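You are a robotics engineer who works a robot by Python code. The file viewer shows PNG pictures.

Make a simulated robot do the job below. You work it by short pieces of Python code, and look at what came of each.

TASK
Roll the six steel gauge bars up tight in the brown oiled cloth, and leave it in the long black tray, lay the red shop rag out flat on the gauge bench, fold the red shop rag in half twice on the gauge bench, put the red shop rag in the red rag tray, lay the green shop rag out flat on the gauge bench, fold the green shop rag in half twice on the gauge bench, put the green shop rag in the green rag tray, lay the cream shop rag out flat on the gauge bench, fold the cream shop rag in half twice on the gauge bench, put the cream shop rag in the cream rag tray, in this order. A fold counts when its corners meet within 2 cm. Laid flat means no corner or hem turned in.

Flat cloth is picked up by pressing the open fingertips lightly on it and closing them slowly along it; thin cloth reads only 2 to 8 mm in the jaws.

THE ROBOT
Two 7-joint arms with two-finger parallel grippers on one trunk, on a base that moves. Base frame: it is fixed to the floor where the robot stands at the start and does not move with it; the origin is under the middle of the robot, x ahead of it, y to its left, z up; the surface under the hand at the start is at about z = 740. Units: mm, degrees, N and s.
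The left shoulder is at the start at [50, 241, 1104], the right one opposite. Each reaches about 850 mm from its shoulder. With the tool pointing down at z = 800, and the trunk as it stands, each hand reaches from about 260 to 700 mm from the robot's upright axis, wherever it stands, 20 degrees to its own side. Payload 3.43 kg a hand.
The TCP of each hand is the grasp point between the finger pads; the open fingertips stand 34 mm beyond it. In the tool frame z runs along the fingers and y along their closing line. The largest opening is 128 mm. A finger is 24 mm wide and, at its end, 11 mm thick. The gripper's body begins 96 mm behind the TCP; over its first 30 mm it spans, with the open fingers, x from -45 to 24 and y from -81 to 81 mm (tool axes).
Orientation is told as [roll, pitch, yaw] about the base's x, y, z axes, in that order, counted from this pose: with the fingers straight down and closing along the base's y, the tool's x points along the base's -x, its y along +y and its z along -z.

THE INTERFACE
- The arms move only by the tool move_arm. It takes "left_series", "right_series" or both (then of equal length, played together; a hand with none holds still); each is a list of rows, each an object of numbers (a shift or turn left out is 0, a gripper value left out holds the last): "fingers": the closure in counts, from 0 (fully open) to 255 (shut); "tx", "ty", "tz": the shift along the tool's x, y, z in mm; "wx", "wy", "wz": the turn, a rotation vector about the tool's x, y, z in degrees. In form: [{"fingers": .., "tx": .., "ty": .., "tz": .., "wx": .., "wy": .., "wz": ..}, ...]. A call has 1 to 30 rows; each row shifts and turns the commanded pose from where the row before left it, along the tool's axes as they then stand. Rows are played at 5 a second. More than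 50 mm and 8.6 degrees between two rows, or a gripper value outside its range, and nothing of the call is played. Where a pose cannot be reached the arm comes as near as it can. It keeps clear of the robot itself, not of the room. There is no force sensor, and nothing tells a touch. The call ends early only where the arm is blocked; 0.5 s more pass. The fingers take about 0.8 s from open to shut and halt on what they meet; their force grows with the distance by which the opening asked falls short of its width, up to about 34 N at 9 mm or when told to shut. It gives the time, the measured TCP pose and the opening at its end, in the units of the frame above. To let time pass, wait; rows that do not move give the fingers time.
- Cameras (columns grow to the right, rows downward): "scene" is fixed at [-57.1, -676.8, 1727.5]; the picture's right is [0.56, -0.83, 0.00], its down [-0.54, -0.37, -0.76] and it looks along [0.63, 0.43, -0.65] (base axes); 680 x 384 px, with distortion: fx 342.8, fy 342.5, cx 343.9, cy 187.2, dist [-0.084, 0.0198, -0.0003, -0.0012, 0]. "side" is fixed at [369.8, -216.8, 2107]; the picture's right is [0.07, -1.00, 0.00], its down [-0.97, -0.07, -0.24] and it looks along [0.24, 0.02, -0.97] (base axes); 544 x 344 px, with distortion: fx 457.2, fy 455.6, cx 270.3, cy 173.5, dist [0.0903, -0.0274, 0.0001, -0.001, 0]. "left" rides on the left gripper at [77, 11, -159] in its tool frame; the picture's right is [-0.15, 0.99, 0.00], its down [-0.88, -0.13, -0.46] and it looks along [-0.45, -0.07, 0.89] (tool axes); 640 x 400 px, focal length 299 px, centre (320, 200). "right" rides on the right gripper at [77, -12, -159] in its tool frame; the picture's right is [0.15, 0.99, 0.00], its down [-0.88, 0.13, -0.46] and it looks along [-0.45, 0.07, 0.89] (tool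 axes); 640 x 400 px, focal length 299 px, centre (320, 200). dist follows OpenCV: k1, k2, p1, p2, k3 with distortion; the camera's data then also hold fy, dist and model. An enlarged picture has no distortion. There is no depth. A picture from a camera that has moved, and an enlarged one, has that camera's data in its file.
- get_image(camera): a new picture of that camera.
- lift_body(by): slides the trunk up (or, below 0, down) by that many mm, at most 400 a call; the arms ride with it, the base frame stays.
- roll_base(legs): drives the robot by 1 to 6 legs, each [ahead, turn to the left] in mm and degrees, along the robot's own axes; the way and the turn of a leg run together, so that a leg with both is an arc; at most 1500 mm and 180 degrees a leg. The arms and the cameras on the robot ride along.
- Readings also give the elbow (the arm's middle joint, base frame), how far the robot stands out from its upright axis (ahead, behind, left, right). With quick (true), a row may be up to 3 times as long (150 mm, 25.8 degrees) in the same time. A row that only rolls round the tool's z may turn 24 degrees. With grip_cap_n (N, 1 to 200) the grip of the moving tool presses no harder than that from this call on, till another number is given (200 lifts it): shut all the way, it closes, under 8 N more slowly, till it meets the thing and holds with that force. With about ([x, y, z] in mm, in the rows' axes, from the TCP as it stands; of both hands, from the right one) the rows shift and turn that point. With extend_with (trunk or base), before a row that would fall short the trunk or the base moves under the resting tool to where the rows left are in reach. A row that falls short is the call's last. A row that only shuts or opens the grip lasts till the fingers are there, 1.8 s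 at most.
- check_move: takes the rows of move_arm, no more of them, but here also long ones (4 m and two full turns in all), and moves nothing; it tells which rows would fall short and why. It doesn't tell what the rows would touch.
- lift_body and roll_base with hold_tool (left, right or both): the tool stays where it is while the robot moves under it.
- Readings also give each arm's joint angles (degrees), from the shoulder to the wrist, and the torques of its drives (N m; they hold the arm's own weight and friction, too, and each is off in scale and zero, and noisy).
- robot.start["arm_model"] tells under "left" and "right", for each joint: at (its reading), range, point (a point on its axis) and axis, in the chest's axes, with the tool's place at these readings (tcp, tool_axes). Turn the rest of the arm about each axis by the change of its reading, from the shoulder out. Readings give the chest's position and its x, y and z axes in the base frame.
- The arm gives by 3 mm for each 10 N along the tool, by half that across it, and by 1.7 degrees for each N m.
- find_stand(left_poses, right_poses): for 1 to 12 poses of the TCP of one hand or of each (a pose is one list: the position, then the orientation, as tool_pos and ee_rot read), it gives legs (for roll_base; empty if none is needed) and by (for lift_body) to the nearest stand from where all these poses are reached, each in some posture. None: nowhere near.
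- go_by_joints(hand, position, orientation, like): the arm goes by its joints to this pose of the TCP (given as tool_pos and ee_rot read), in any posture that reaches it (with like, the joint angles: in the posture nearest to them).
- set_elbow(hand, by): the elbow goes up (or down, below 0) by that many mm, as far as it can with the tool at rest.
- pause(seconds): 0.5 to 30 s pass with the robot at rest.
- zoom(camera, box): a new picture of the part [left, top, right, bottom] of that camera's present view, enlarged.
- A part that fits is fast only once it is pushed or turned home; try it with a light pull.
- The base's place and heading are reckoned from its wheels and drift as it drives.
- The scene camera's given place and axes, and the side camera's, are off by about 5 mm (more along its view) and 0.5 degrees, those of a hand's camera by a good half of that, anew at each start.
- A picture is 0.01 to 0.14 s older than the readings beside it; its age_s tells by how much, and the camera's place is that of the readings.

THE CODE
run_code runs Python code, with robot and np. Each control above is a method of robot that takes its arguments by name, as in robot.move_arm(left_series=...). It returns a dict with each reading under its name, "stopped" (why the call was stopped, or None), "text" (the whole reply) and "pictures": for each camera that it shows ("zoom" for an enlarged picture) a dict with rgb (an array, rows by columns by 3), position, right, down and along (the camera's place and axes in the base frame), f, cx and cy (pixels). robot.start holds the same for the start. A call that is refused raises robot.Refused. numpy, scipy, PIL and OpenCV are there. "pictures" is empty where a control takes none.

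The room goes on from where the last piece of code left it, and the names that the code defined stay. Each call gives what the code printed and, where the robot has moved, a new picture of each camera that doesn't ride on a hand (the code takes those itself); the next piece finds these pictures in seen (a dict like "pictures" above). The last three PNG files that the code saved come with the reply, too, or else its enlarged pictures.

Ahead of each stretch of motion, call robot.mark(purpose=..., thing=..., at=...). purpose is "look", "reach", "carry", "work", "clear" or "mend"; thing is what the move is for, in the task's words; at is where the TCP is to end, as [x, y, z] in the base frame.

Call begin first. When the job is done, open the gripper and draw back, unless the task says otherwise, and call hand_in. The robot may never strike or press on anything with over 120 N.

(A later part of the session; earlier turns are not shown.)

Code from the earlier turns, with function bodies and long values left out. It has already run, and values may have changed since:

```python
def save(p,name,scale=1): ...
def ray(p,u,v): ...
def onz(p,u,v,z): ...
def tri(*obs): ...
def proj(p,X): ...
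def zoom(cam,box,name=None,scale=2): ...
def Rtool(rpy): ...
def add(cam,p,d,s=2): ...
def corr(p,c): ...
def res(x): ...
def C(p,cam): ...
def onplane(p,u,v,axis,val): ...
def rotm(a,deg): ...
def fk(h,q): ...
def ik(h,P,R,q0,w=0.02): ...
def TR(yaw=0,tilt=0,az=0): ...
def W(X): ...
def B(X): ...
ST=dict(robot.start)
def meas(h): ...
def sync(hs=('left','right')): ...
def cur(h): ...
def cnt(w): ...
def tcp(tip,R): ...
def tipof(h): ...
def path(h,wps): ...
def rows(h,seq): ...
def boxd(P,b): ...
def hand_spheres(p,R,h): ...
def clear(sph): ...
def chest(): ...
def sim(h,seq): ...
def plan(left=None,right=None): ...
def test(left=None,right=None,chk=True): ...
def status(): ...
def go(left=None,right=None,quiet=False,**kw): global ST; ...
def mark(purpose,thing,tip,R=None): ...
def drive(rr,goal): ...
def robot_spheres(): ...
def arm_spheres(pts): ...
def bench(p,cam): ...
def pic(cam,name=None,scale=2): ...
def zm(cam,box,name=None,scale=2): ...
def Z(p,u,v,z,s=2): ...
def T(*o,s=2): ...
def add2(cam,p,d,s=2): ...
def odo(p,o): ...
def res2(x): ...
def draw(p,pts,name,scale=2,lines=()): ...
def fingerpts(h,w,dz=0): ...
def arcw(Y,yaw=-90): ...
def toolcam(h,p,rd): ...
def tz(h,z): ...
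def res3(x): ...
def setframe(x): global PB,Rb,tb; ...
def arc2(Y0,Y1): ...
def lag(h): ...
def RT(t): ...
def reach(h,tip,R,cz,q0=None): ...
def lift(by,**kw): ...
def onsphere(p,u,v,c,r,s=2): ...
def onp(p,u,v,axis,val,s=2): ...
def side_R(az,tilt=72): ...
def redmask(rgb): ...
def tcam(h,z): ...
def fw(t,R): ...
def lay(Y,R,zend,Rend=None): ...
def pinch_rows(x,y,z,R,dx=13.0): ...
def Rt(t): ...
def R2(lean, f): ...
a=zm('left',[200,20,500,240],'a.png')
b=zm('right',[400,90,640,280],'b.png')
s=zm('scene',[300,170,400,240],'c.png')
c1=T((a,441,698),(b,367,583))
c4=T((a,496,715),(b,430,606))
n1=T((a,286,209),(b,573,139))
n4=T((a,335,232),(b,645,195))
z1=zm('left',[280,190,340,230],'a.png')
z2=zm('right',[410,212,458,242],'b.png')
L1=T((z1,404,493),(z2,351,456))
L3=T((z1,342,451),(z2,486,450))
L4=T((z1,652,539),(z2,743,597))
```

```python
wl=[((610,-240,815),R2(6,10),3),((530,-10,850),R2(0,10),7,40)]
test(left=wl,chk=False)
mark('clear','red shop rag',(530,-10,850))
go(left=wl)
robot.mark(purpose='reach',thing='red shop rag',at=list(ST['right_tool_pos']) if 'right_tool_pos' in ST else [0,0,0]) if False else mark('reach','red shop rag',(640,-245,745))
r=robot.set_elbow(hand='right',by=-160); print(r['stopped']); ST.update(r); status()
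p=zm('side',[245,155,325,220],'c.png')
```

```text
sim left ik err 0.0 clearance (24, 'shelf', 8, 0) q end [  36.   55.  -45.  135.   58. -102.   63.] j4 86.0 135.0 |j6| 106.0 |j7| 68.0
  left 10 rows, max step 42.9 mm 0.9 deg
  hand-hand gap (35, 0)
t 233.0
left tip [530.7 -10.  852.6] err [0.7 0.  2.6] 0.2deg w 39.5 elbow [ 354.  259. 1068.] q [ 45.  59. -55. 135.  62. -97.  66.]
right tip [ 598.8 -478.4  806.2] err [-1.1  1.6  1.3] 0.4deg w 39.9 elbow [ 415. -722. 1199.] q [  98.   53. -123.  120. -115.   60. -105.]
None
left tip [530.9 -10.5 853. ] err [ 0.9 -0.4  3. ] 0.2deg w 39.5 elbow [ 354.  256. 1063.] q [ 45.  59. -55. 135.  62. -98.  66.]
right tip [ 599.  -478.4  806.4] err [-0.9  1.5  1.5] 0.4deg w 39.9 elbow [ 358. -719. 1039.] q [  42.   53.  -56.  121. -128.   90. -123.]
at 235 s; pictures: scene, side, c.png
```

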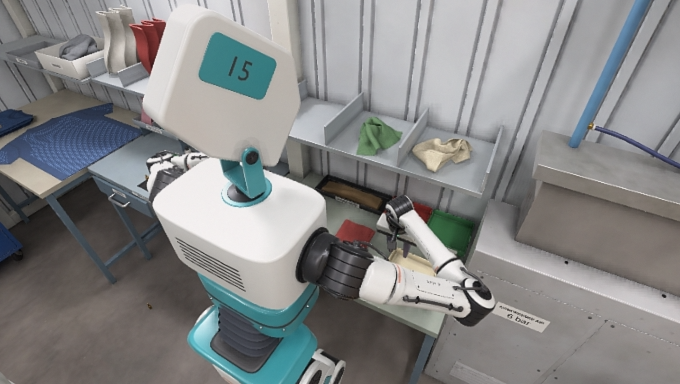

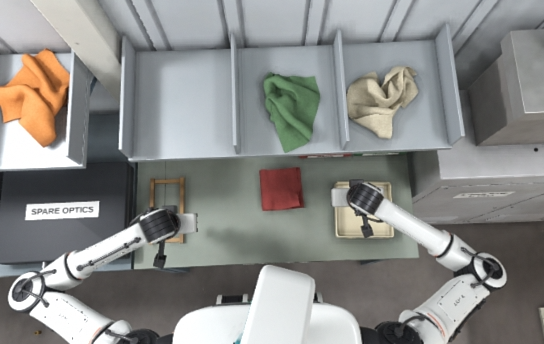

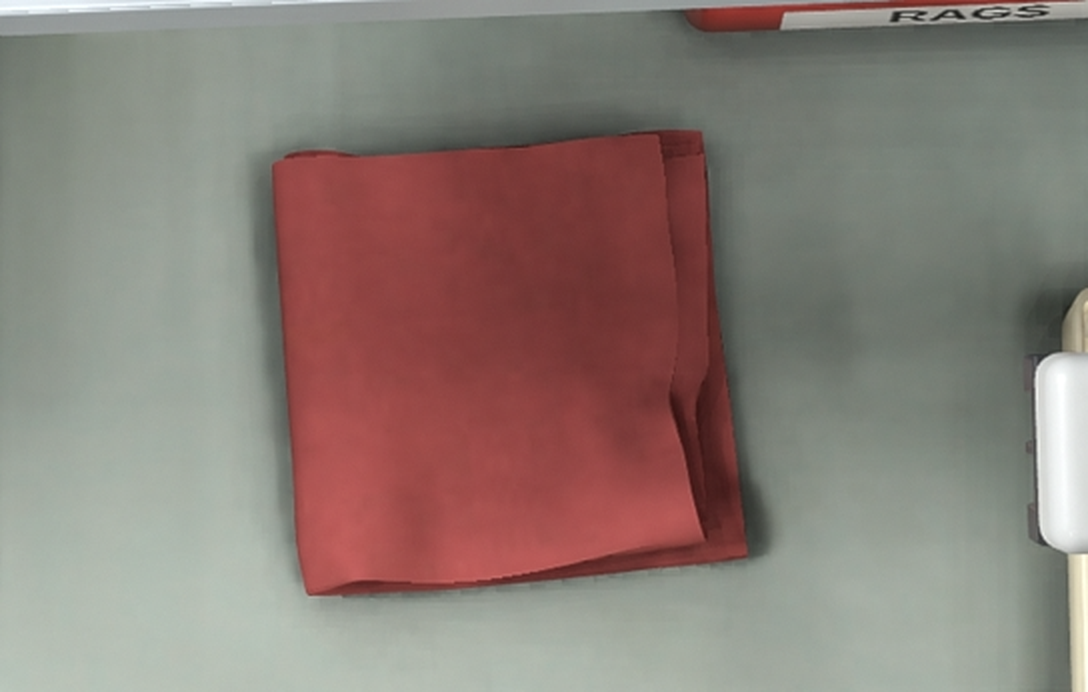

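```python
XP=636
wr=[((620,-360,800),R2(2,8),4,46),((XP,-250,780),R2(3,2),4),((XP,-242,760),R2(3,0),2),((XP,-242,737.3),R2(3,0),4),(None,None,1,41),((XP,-252,737.5),R2(5.5,0),4,[36,31,26,26])]
test(right=wr)
```

```text
sim right ik err 0.0 clearance (11, 'shelf', 8, 5) q end [  54.    3.  -69.   71. -133.   98. -120.] j4 71.0 118.0 |j6| 103.0 |j7| 122.0
  right 19 rows, max step 35.7 mm 1.6 deg
  hand-hand gap (127, 7)
   every row is in reach
at 235 s; pictures: scene, side
```

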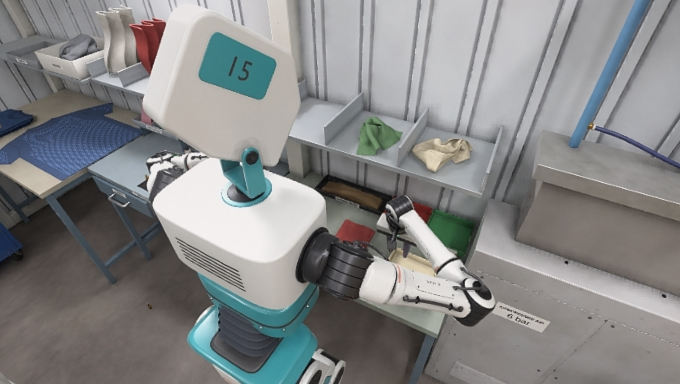

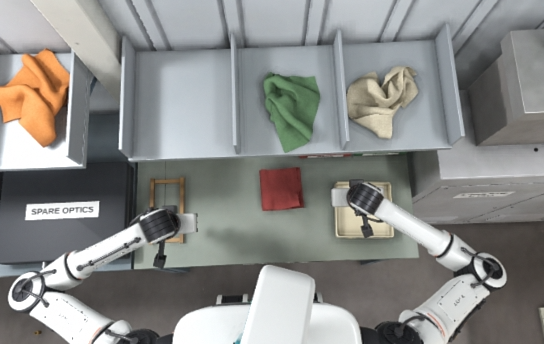

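```python
wr=[((618,-370,790),R2(2,11),4,46),((XP,-262,772),R2(3,5),4),((XP,-242,760),R2(3,1),2),((XP,-242,737.3),R2(3,0),4),(None,None,1,41),((XP,-252,737.5),R2(5.5,0),4,[36,31,26,26])]
def carry(y0,YT):
    return [((634,y0-12,785),R2(8,9),3),((630,y0-47,840),fw(20,TR(-20,0,0)),4),((650,(y0+YT)/2-22,868),fw(31,TR(-55,0,0)),5),((700,YT+7,868),fw(42,TR(-88,0,0)),5),((752,YT,862),Rt(45),3),((775,YT,830),Rt(40),2),((812,YT,785),Rt(30),3),((838,YT,758),Rt(20),3)]
test(right=wr,chk=False)
test(right=[((XP,-263,745),R2(10,0),6)]+carry(-263,-432),chk=False)
test(right=[((XP,-263,745),R2(10,0),6)]+[(w[0],w[1],max(2,w[2]-1)) for w in carry(-263,-432)],chk=True) if False else None
```

```text
sim right ik err 0.0 clearance (27, 'shelf', 8, 6) q end [  54.    2.  -69.   71. -133.   98. -121.] j4 71.0 119.0 |j6| 101.0 |j7| 122.0
  right 19 rows, max step 32.9 mm 2.0 deg
  hand-hand gap (130, 8)
 sim right ik err 0.0 clearance (28, 'shelf', 8, 9) q end [  54.   15.  -46.   56. -145.   75.  -64.] j4 56.0 125.0 |j6| 106.0 |j7| 122.0
  right 34 rows, max step 53.4 mm 7.3 deg
  hand-hand gap (120, 6)
at 235 s; pictures: none, as the robot has not moved
```

```python
mark('reach','red shop rag',(XP,-242,745))
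go(right=wr)
b=pic('right','b.png')
b2=zm('right',[140,40,400,260],'a.png')
```

```text
t 239.8
left tip [530.4 -10.3 852.9] err [ 0.4 -0.2  2.9] 0.2deg w 39.5 elbow [ 354.  256. 1063.] q [ 45.  59. -55. 135.  62. -97.  66.]
right tip [ 634.9 -245.6  742.2] err [-1.1  6.   4.7] 0.6deg w 26.6 elbow [ 477. -479. 1007.] q [  55.    3.  -71.   71. -130.   97. -119.]
at 240 s; pictures: scene, side, b.png, a.png
```

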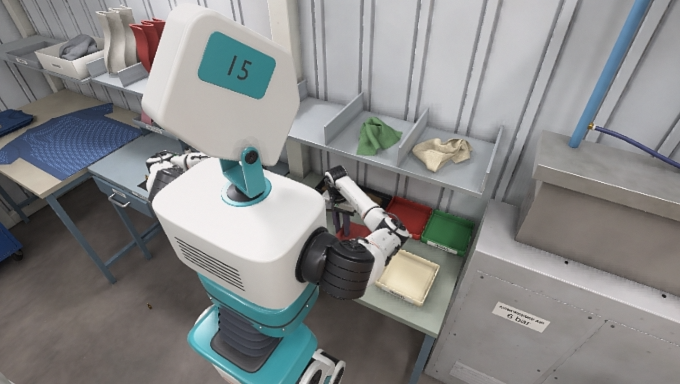

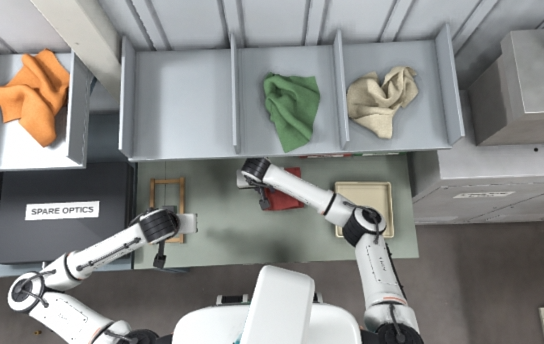

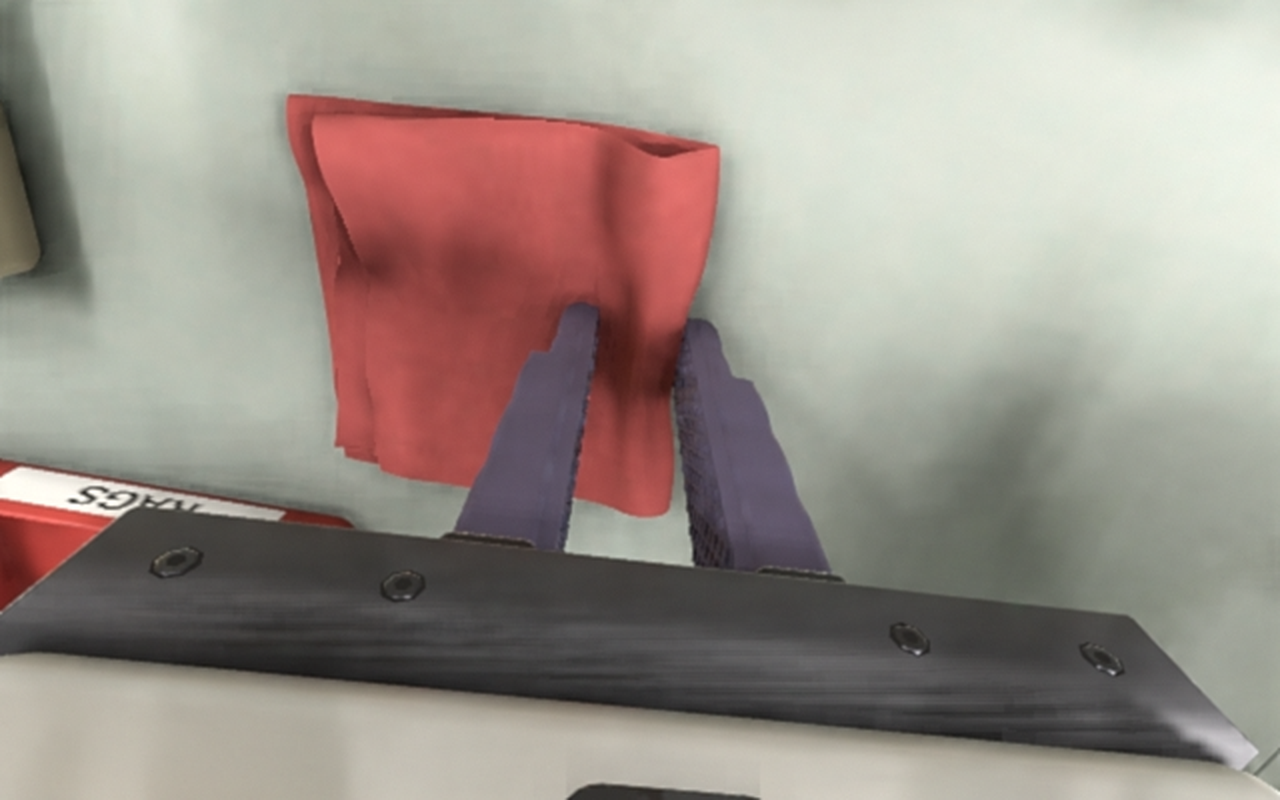

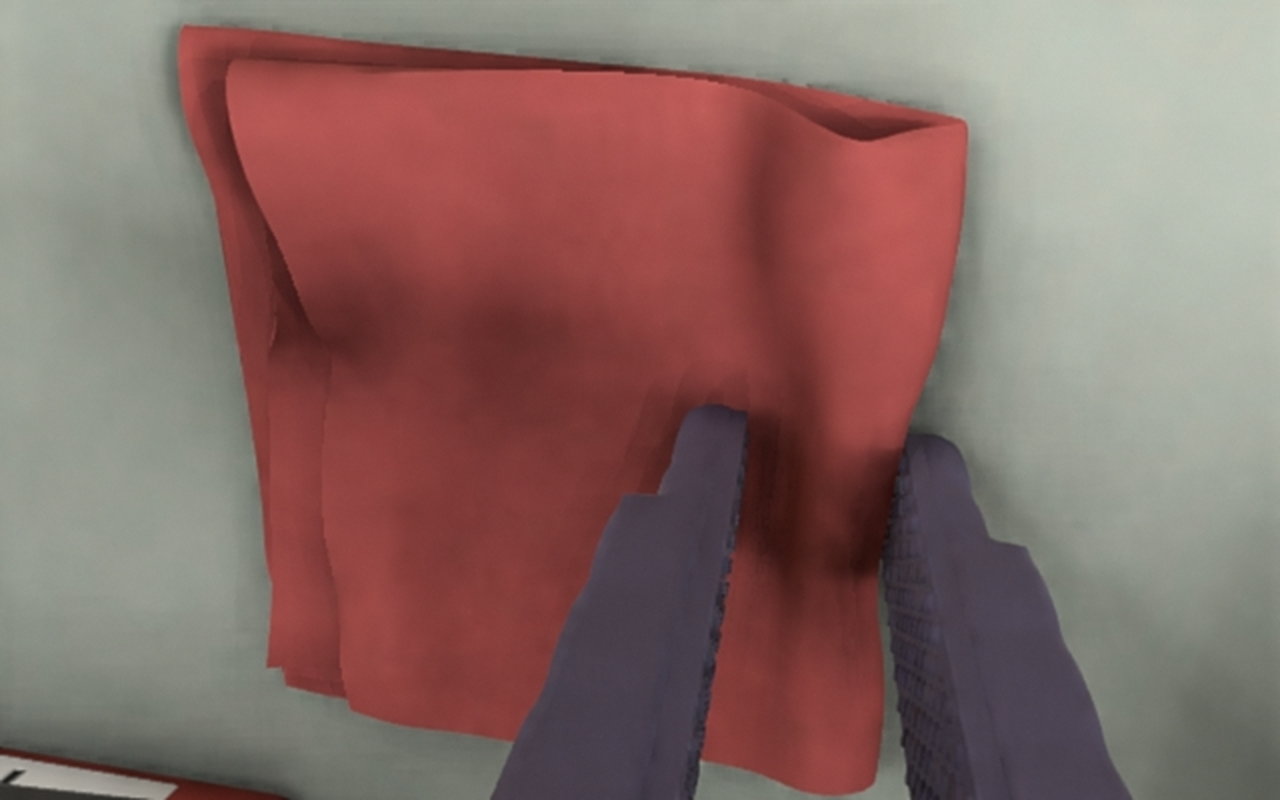

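```python
print('L1',Z(b2,286,685,743),'L3',Z(b2,268,667,751),'L4',Z(b2,350,708,751))
print('near1',Z(b2,182,26,745),'near4',Z(b2,232,61,756),'closed corner',Z(b2,966,122,746),'spine mid',Z(b2,905,440,748),'far spine',Z(b2,876,780,749))
print('mid hems',Z(b2,252,420,742),Z(b2,270,420,747),Z(b2,324,420,749))
```

```text
L1 [ 703.  -352.7  743. ] L3 [ 693.3 -351.5  751. ] L4 [ 700.1 -334.7  751. ]
near1 [ 575.8 -358.6  745. ] near4 [ 578.7 -344.3  756. ] closed corner [ 571.2 -231.1  746. ] spine mid [ 624.  -231.4  748. ] far spine [ 697.4 -224.3  749. ]
mid hems [ 643.4 -355.2  742. ] [ 640.7 -348.7  747. ] [ 638.  -337.2  749. ]
at 240 s; pictures: none, as the robot has not moved
```

```python
mark('mend','red shop rag',(XP,-257,742))
go(right=[(None,None,1,30),((XP,-257,739),R2(2.5,0),3,[34,37,37])])
b2=zm('right',[140,40,400,260],'a.png')
```

```text
t 241.0
left tip [530.5 -10.3 853. ] err [ 0.5 -0.2  3. ] 0.2deg w 39.5 elbow [ 354.  256. 1063.] q [ 45.  59. -55. 135.  62. -97.  66.]
right tip [ 634.5 -253.   742.4] err [-1.5  3.9  3.4] 0.3deg w 37.1 elbow [ 470. -497. 1008.] q [  54.    6.  -70.   74. -129.   95. -120.]
at 241 s; pictures: scene, side, a.png
```

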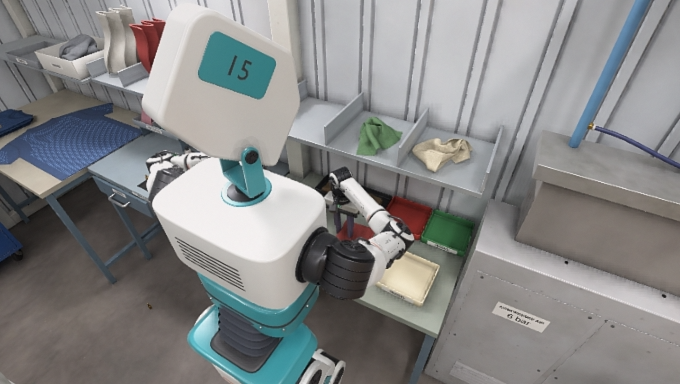

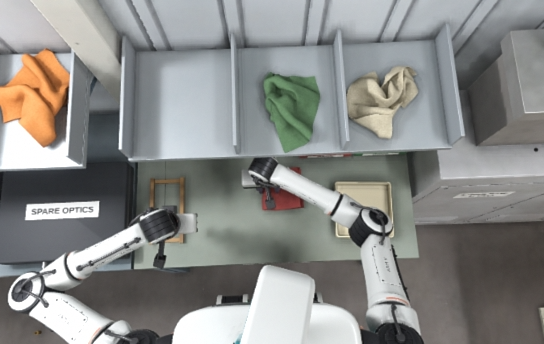

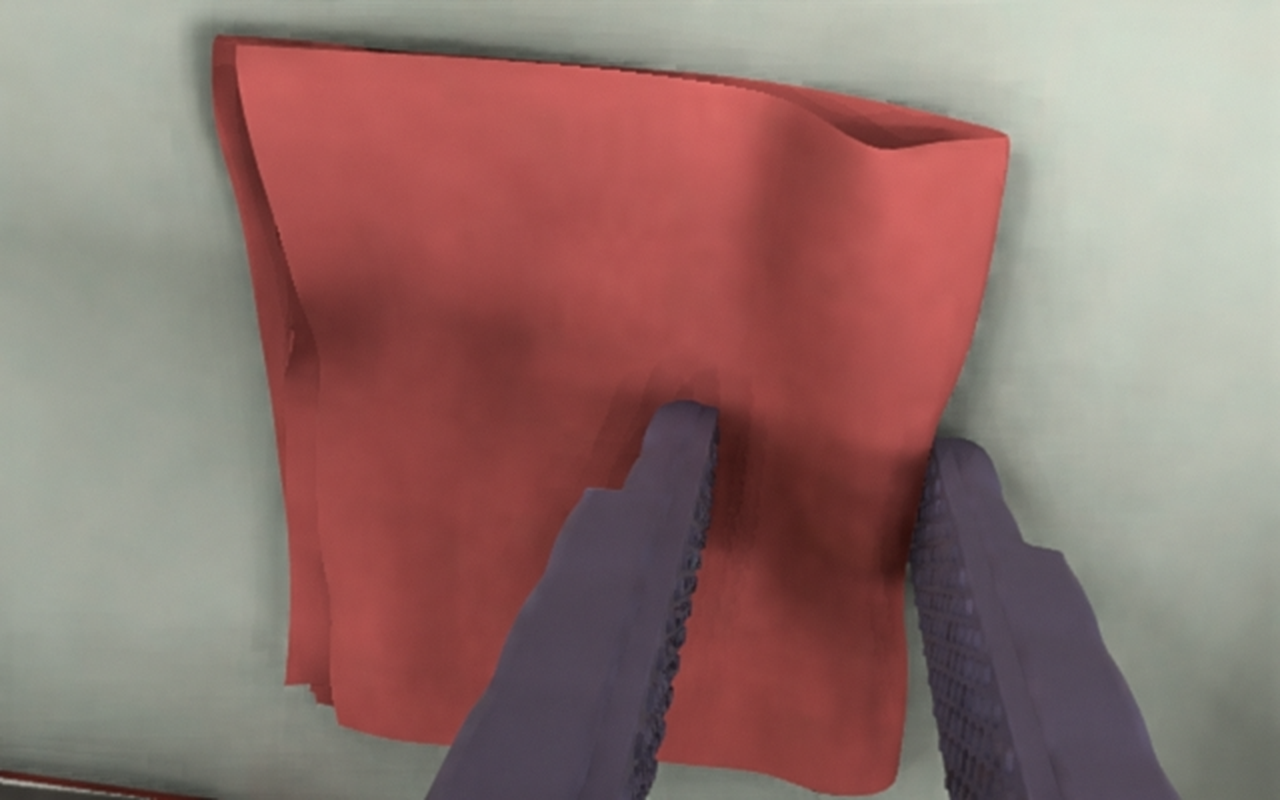

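```python
print('L1',Z(b2,317,701,743),'L2',Z(b2,308,690,746),'L3',Z(b2,286,684,751),'L4',Z(b2,339,723,751))
print('near1',Z(b2,216,36,745),'near4',Z(b2,238,46,756),'closed corner',Z(b2,1007,136,746),'spine mid',Z(b2,930,450,748),'far spine',Z(b2,895,780,749))
```

```text
L1 [ 703.2 -352.1  743. ] L2 [ 698.5 -352.3  746. ] L3 [ 694.1 -354.1  751. ] L4 [ 702.  -343.9  751. ]
near1 [ 576.1 -358.7  745. ] near4 [ 576.1 -349.6  756. ] closed corner [ 572.3 -232.   746. ] spine mid [ 625.7 -234.5  748. ] far spine [ 698.2 -228.2  749. ]
at 241 s; pictures: none, as the robot has not moved
```

```python
mark('reach','red shop rag',(XP,-268,742))
go(right=[((XP,-258,737),R2(2.5,0),1,33),((XP,-266.5,737),R2(3.5,0),4,[28,23,19,19])])
b2=zm('right',[140,40,400,260],'a.png')
```

```text
t 242.8
left tip [530.4 -10.4 853. ] err [ 0.4 -0.3  3. ] 0.2deg w 39.5 elbow [ 354.  256. 1063.] q [ 45.  59. -55. 135.  62. -97.  66.]
right tip [ 636.  -261.3  742.7] err [0.1 5.  5.7] 0.3deg w 21.3 elbow [ 474. -500. 1009.] q [  55.    6.  -70.   74. -129.   96. -120.]
at 243 s; pictures: scene, side, a.png
```

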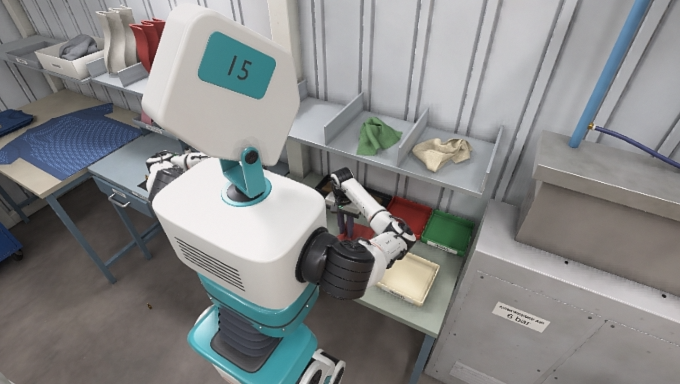

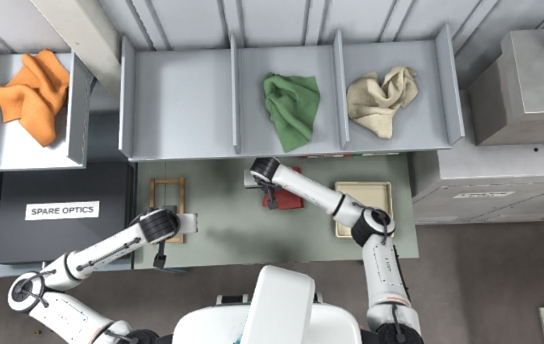

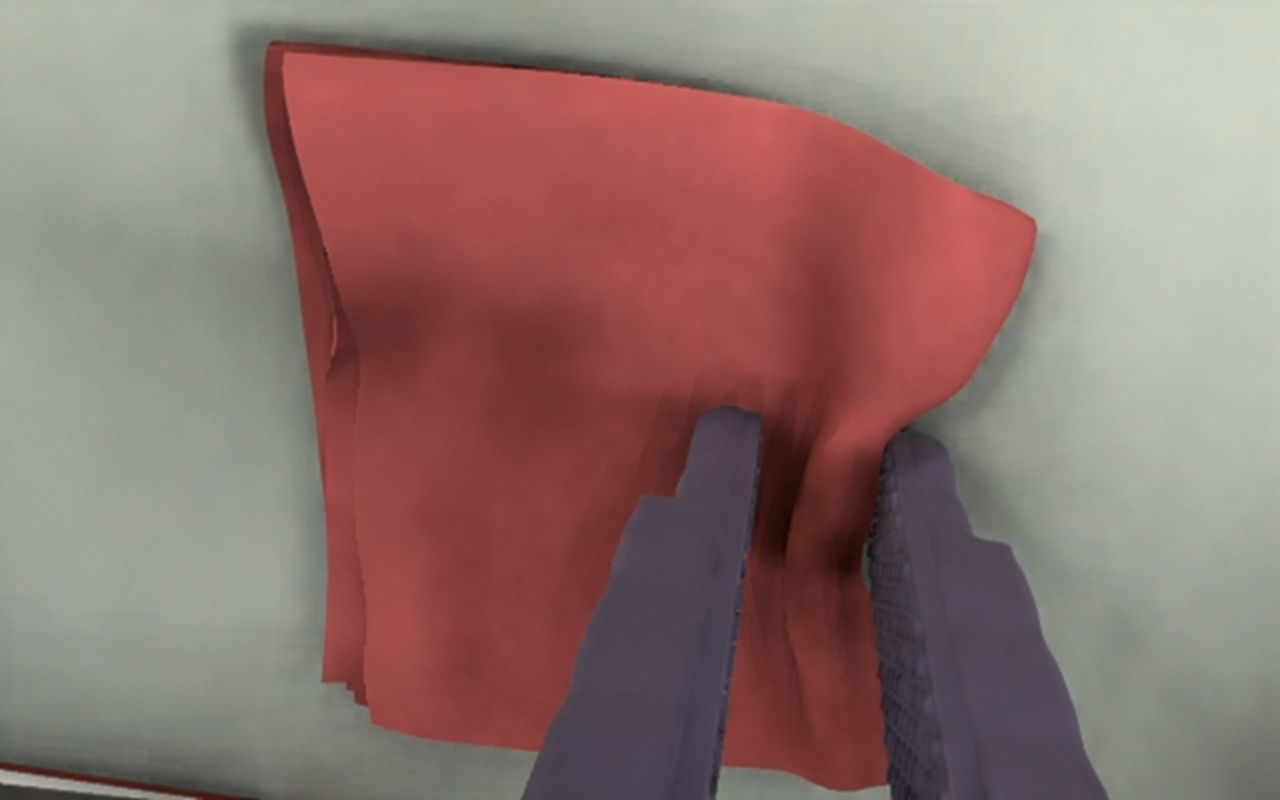

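```python
go(right=[(None,None,1,15),((XP,-273,738),R2(6,0),3,[10,5,0]),(None,None,2)])
mark('carry','red shop rag',(838,-432,758))
go(right=[((635,-272,752),R2(6,2),2),((634,-280,782),R2(6,9),2)])
b2=zm('right',[140,20,440,260],'a.png')
s=zm('scene',[300,180,400,250],'c.png')
```

```text
t 244.6
left tip [530.5 -10.3 853. ] err [ 0.5 -0.2  3. ] 0.2deg w 39.5 elbow [ 354.  256. 1063.] q [ 45.  59. -55. 135.  62. -97.  66.]
right tip [ 634.8 -267.9  744.2] err [-1.4  4.7  6.2] 0.8deg w 10.8 elbow [ 477. -497. 1012.] q [  55.    6.  -71.   74. -130.   97. -119.]
t 245.9
left tip [530.8 -10.5 852.9] err [ 0.8 -0.4  2.9] 0.2deg w 39.5 elbow [ 354.  256. 1063.] q [ 45.  59. -55. 135.  62. -97.  66.]
right tip [ 633.5 -278.3  781.6] err [-0.3  1.7 -0.3] 0.3deg w 10.2 elbow [ 483. -528. 1022.] q [  58.   12.  -75.   90. -132.  100. -110.]
at 246 s; pictures: scene, side, a.png, c.png
```

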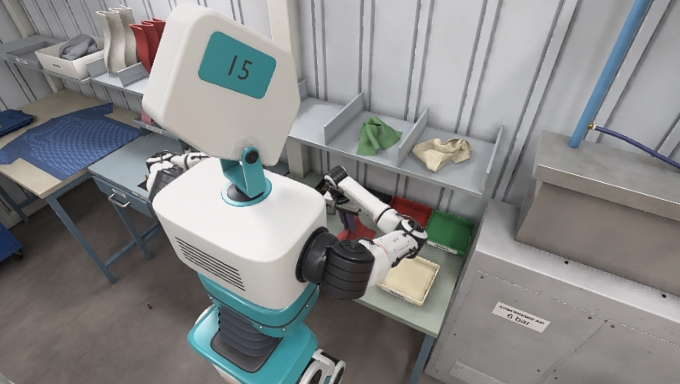

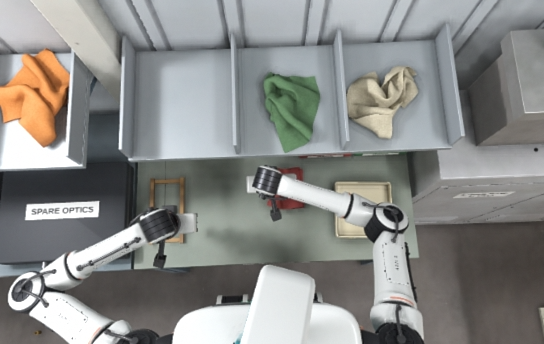

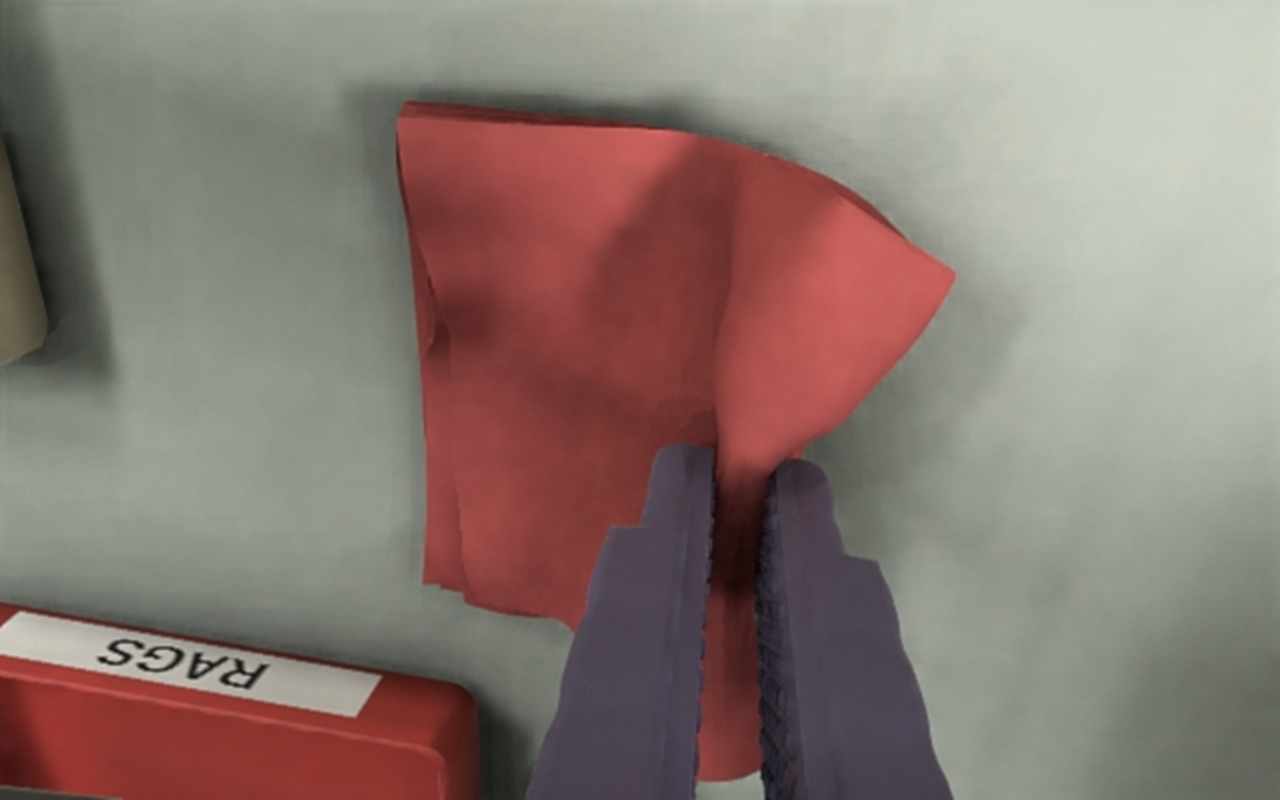

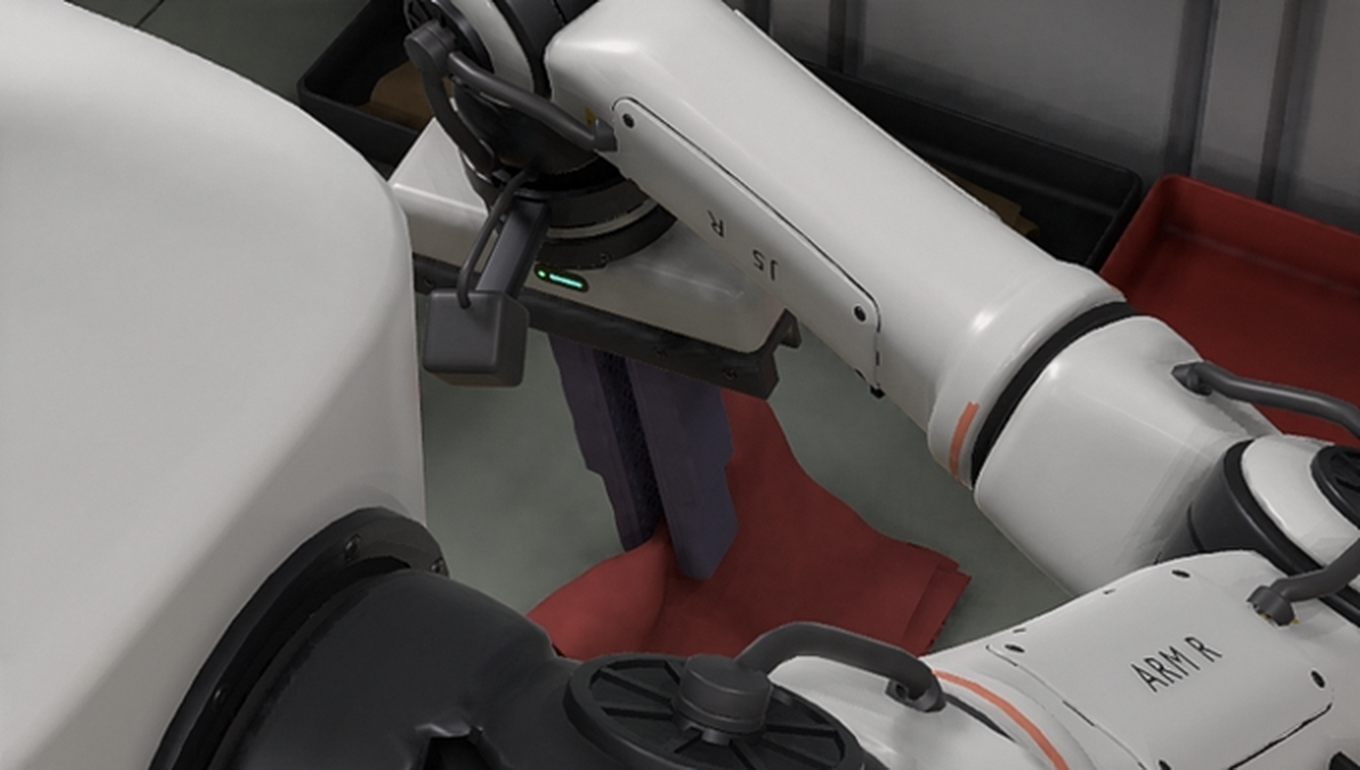

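```python
YT=-432
wr=[((630,-312,836),fw(20,TR(-18,0,0)),4),((650,-372,862),fw(30,TR(-55,0,0)),5),((705,YT+5,864),fw(40,TR(-88,0,0)),5),((756,YT,858),Rt(43),3)]
test(right=wr)
go(right=wr)
b2=pic('right','a.png')
s=zm('scene',[360,170,480,260],'c.png')
p=zm('side',[270,130,390,220],'b.png')
```

```text
sim right ik err 0.0 clearance (33, 'shelf', 8, 0) q end [  36.   35.  -46.  110. -162.   79.  -41.] j4 95.0 123.0 |j6| 101.0 |j7| 105.0
  right 17 rows, max step 20.3 mm 7.7 deg
  hand-hand gap (135, 0)
   every row is in reach
t 249.8
left tip [530.5 -10.  852.8] err [0.5 0.1 2.8] 0.2deg w 39.5 elbow [ 354.  256. 1063.] q [ 45.  59. -55. 135.  62. -97.  66.]
right tip [ 755.9 -432.   858.6] err [-0.1  0.1  0.7] 0.2deg w 3.4 elbow [ 395. -669. 1007.] q [  44.   40.  -56.  111. -158.   77.  -32.]
at 250 s; pictures: scene, side, a.png, c.png, b.png
```

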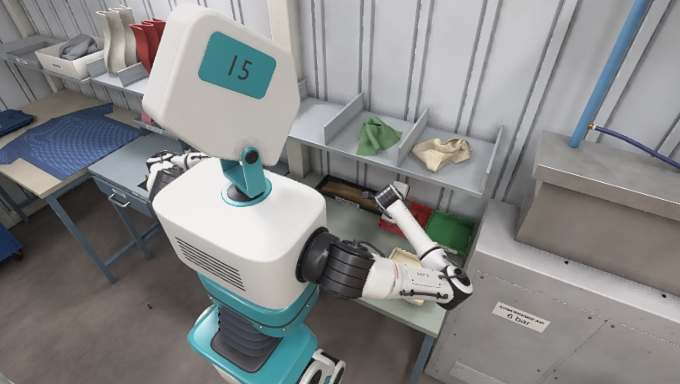

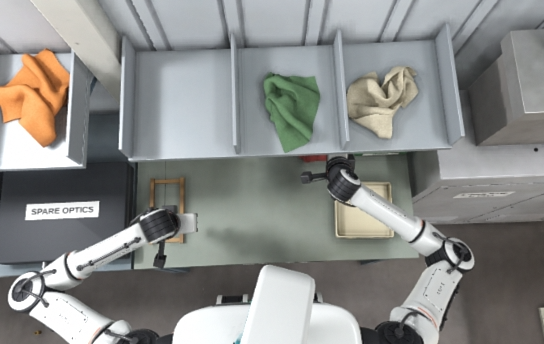

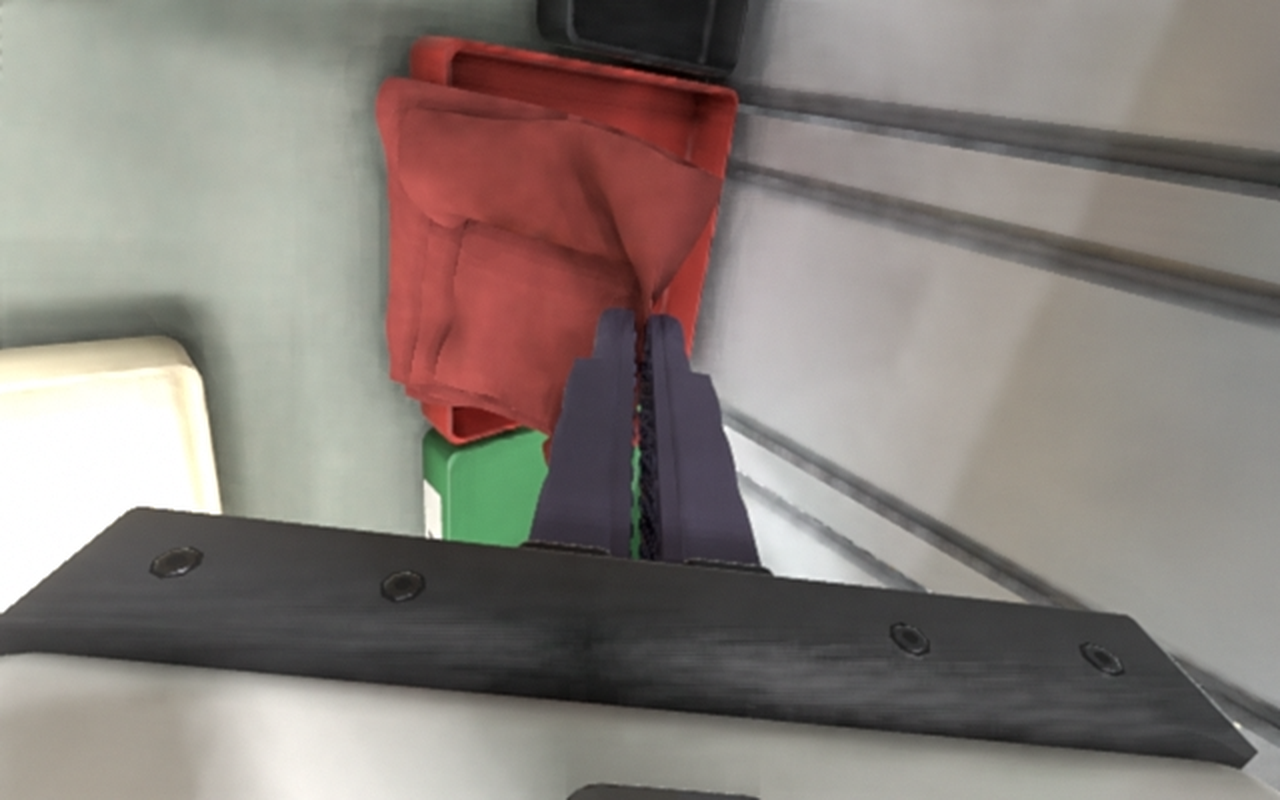

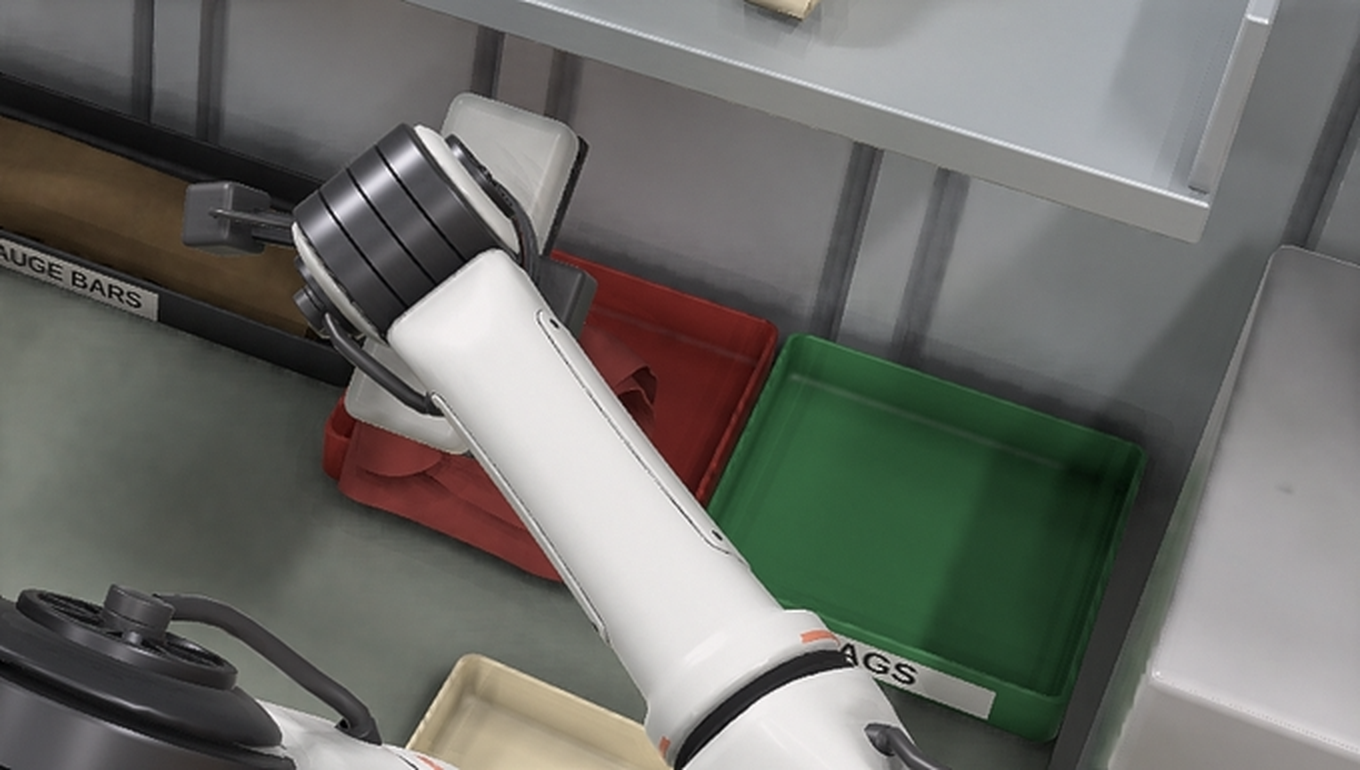

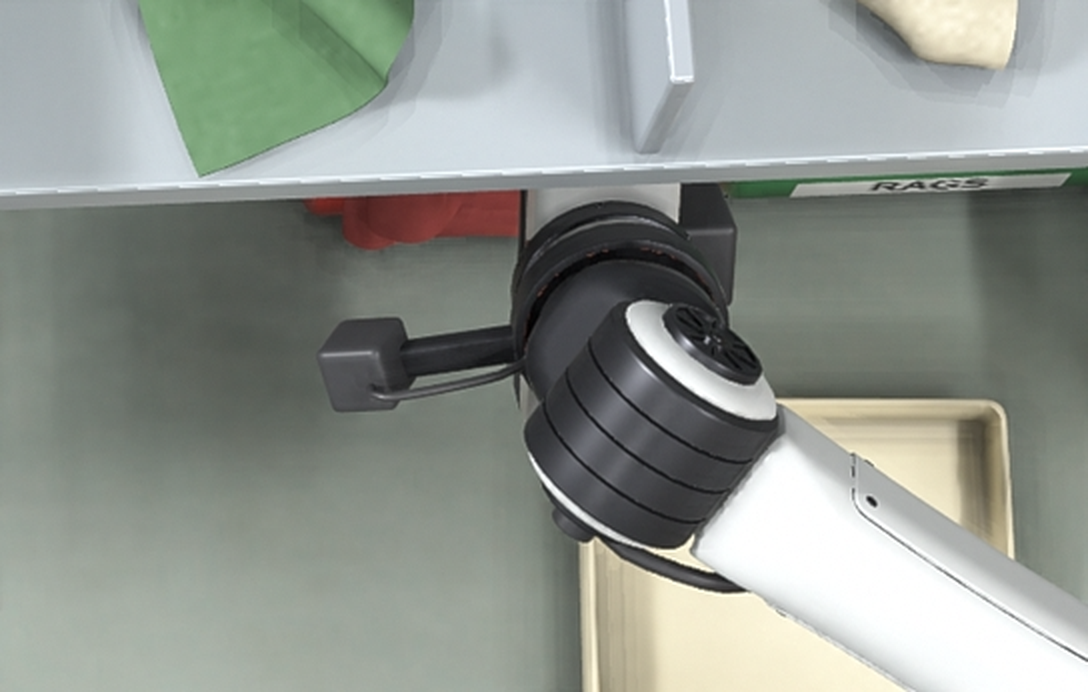

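```python
print('tube end',T((b2,380,95),(s,340,490),(p,355,245)), T((b2,380,95),(p,358,247)))
print('corner',T((b2,392,378),(s,555,580)))
print('closed corner',onp(b2,722,180,1,-372))
print('tray rim',[Z(b2,*uv,765) for uv in [(455,40),(738,92),(455,443)]])
z=zm('right',[180,20,380,240],'a.png')
```

```text
tube end (array([ 714.3, -369.1,  757.9]), array([2.5, 0.7, 1.9])) (array([ 721.9, -371.4,  733. ]), array([1.1, 1.1]))
corner (array([ 706.9, -475.2,  764.1]), array([1.3, 1.3]))
closed corner [ 744.8 -372.   889.2]
tray rim [array([ 736.2, -348.1,  765. ]), array([ 898.9, -347.8,  765. ]), array([ 736.4, -516.9,  765. ])]
at 250 s; pictures: a.png
```

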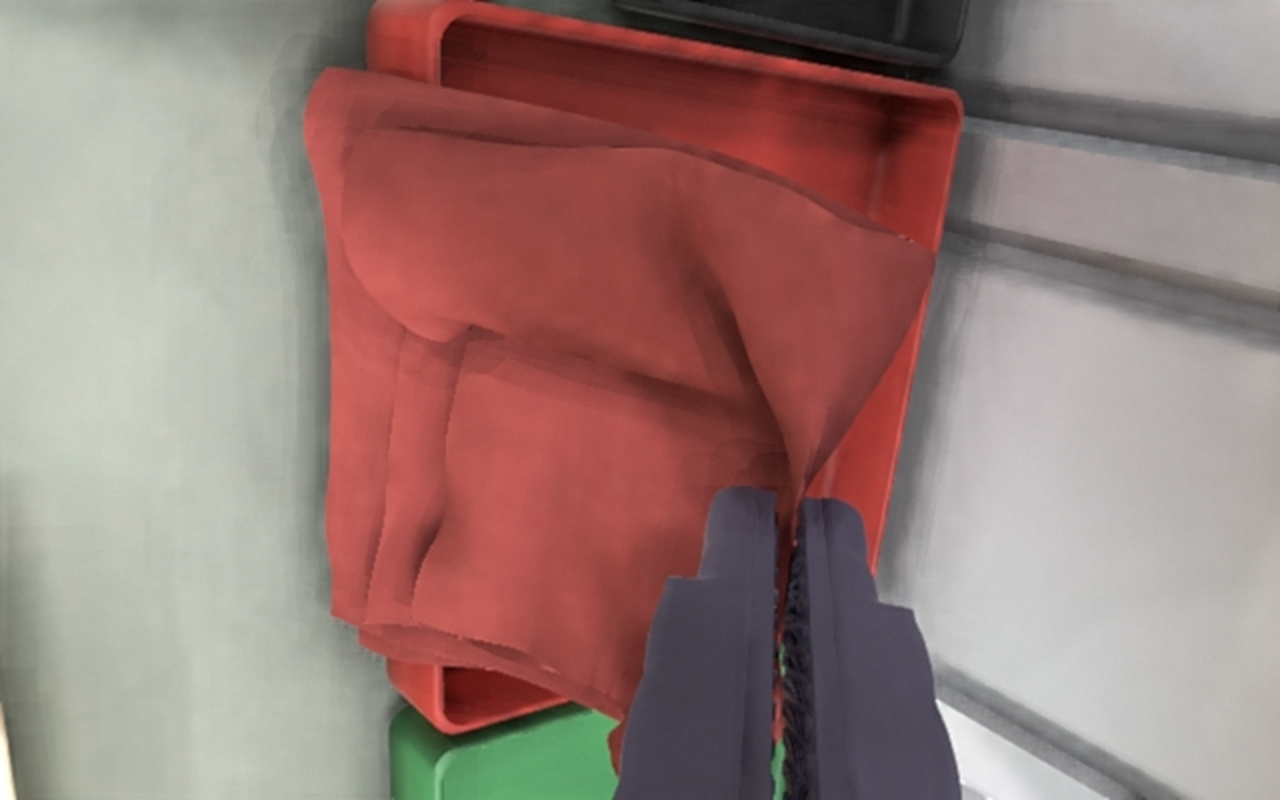

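```python
wr=[((790,YT,842),Rt(40),3),((832,YT,800),Rt(33),3),((866,YT,768),Rt(28),4)]
test(right=wr)
go(right=wr)
b2=pic('right','a.png')
s=zm('scene',[360,170,480,260],'c.png')
```

```text
sim right ik err 0.0 clearance (18, 'shelf', 29, 2) q end [  57.   18.  -57.   57. -142.   64.  -57.] j4 57.0 108.0 |j6| 76.0 |j7| 57.0
  right 10 rows, max step 22.3 mm 2.3 deg
  hand-hand gap (248, 0)
   every row is in reach
t 252.4
left tip [530.5 -10.  852.8] err [0.5 0.1 2.8] 0.2deg w 39.5 elbow [ 354.  256. 1063.] q [ 45.  59. -55. 135.  62. -97.  66.]
right tip [ 863.9 -431.1  768.8] err [-2.2  0.9  0.7] 0.2deg w 3.4 elbow [ 472. -568. 1029.] q [  57.   19.  -58.   59. -142.   65.  -56.]
at 252 s; pictures: scene, side, a.png, c.png
```

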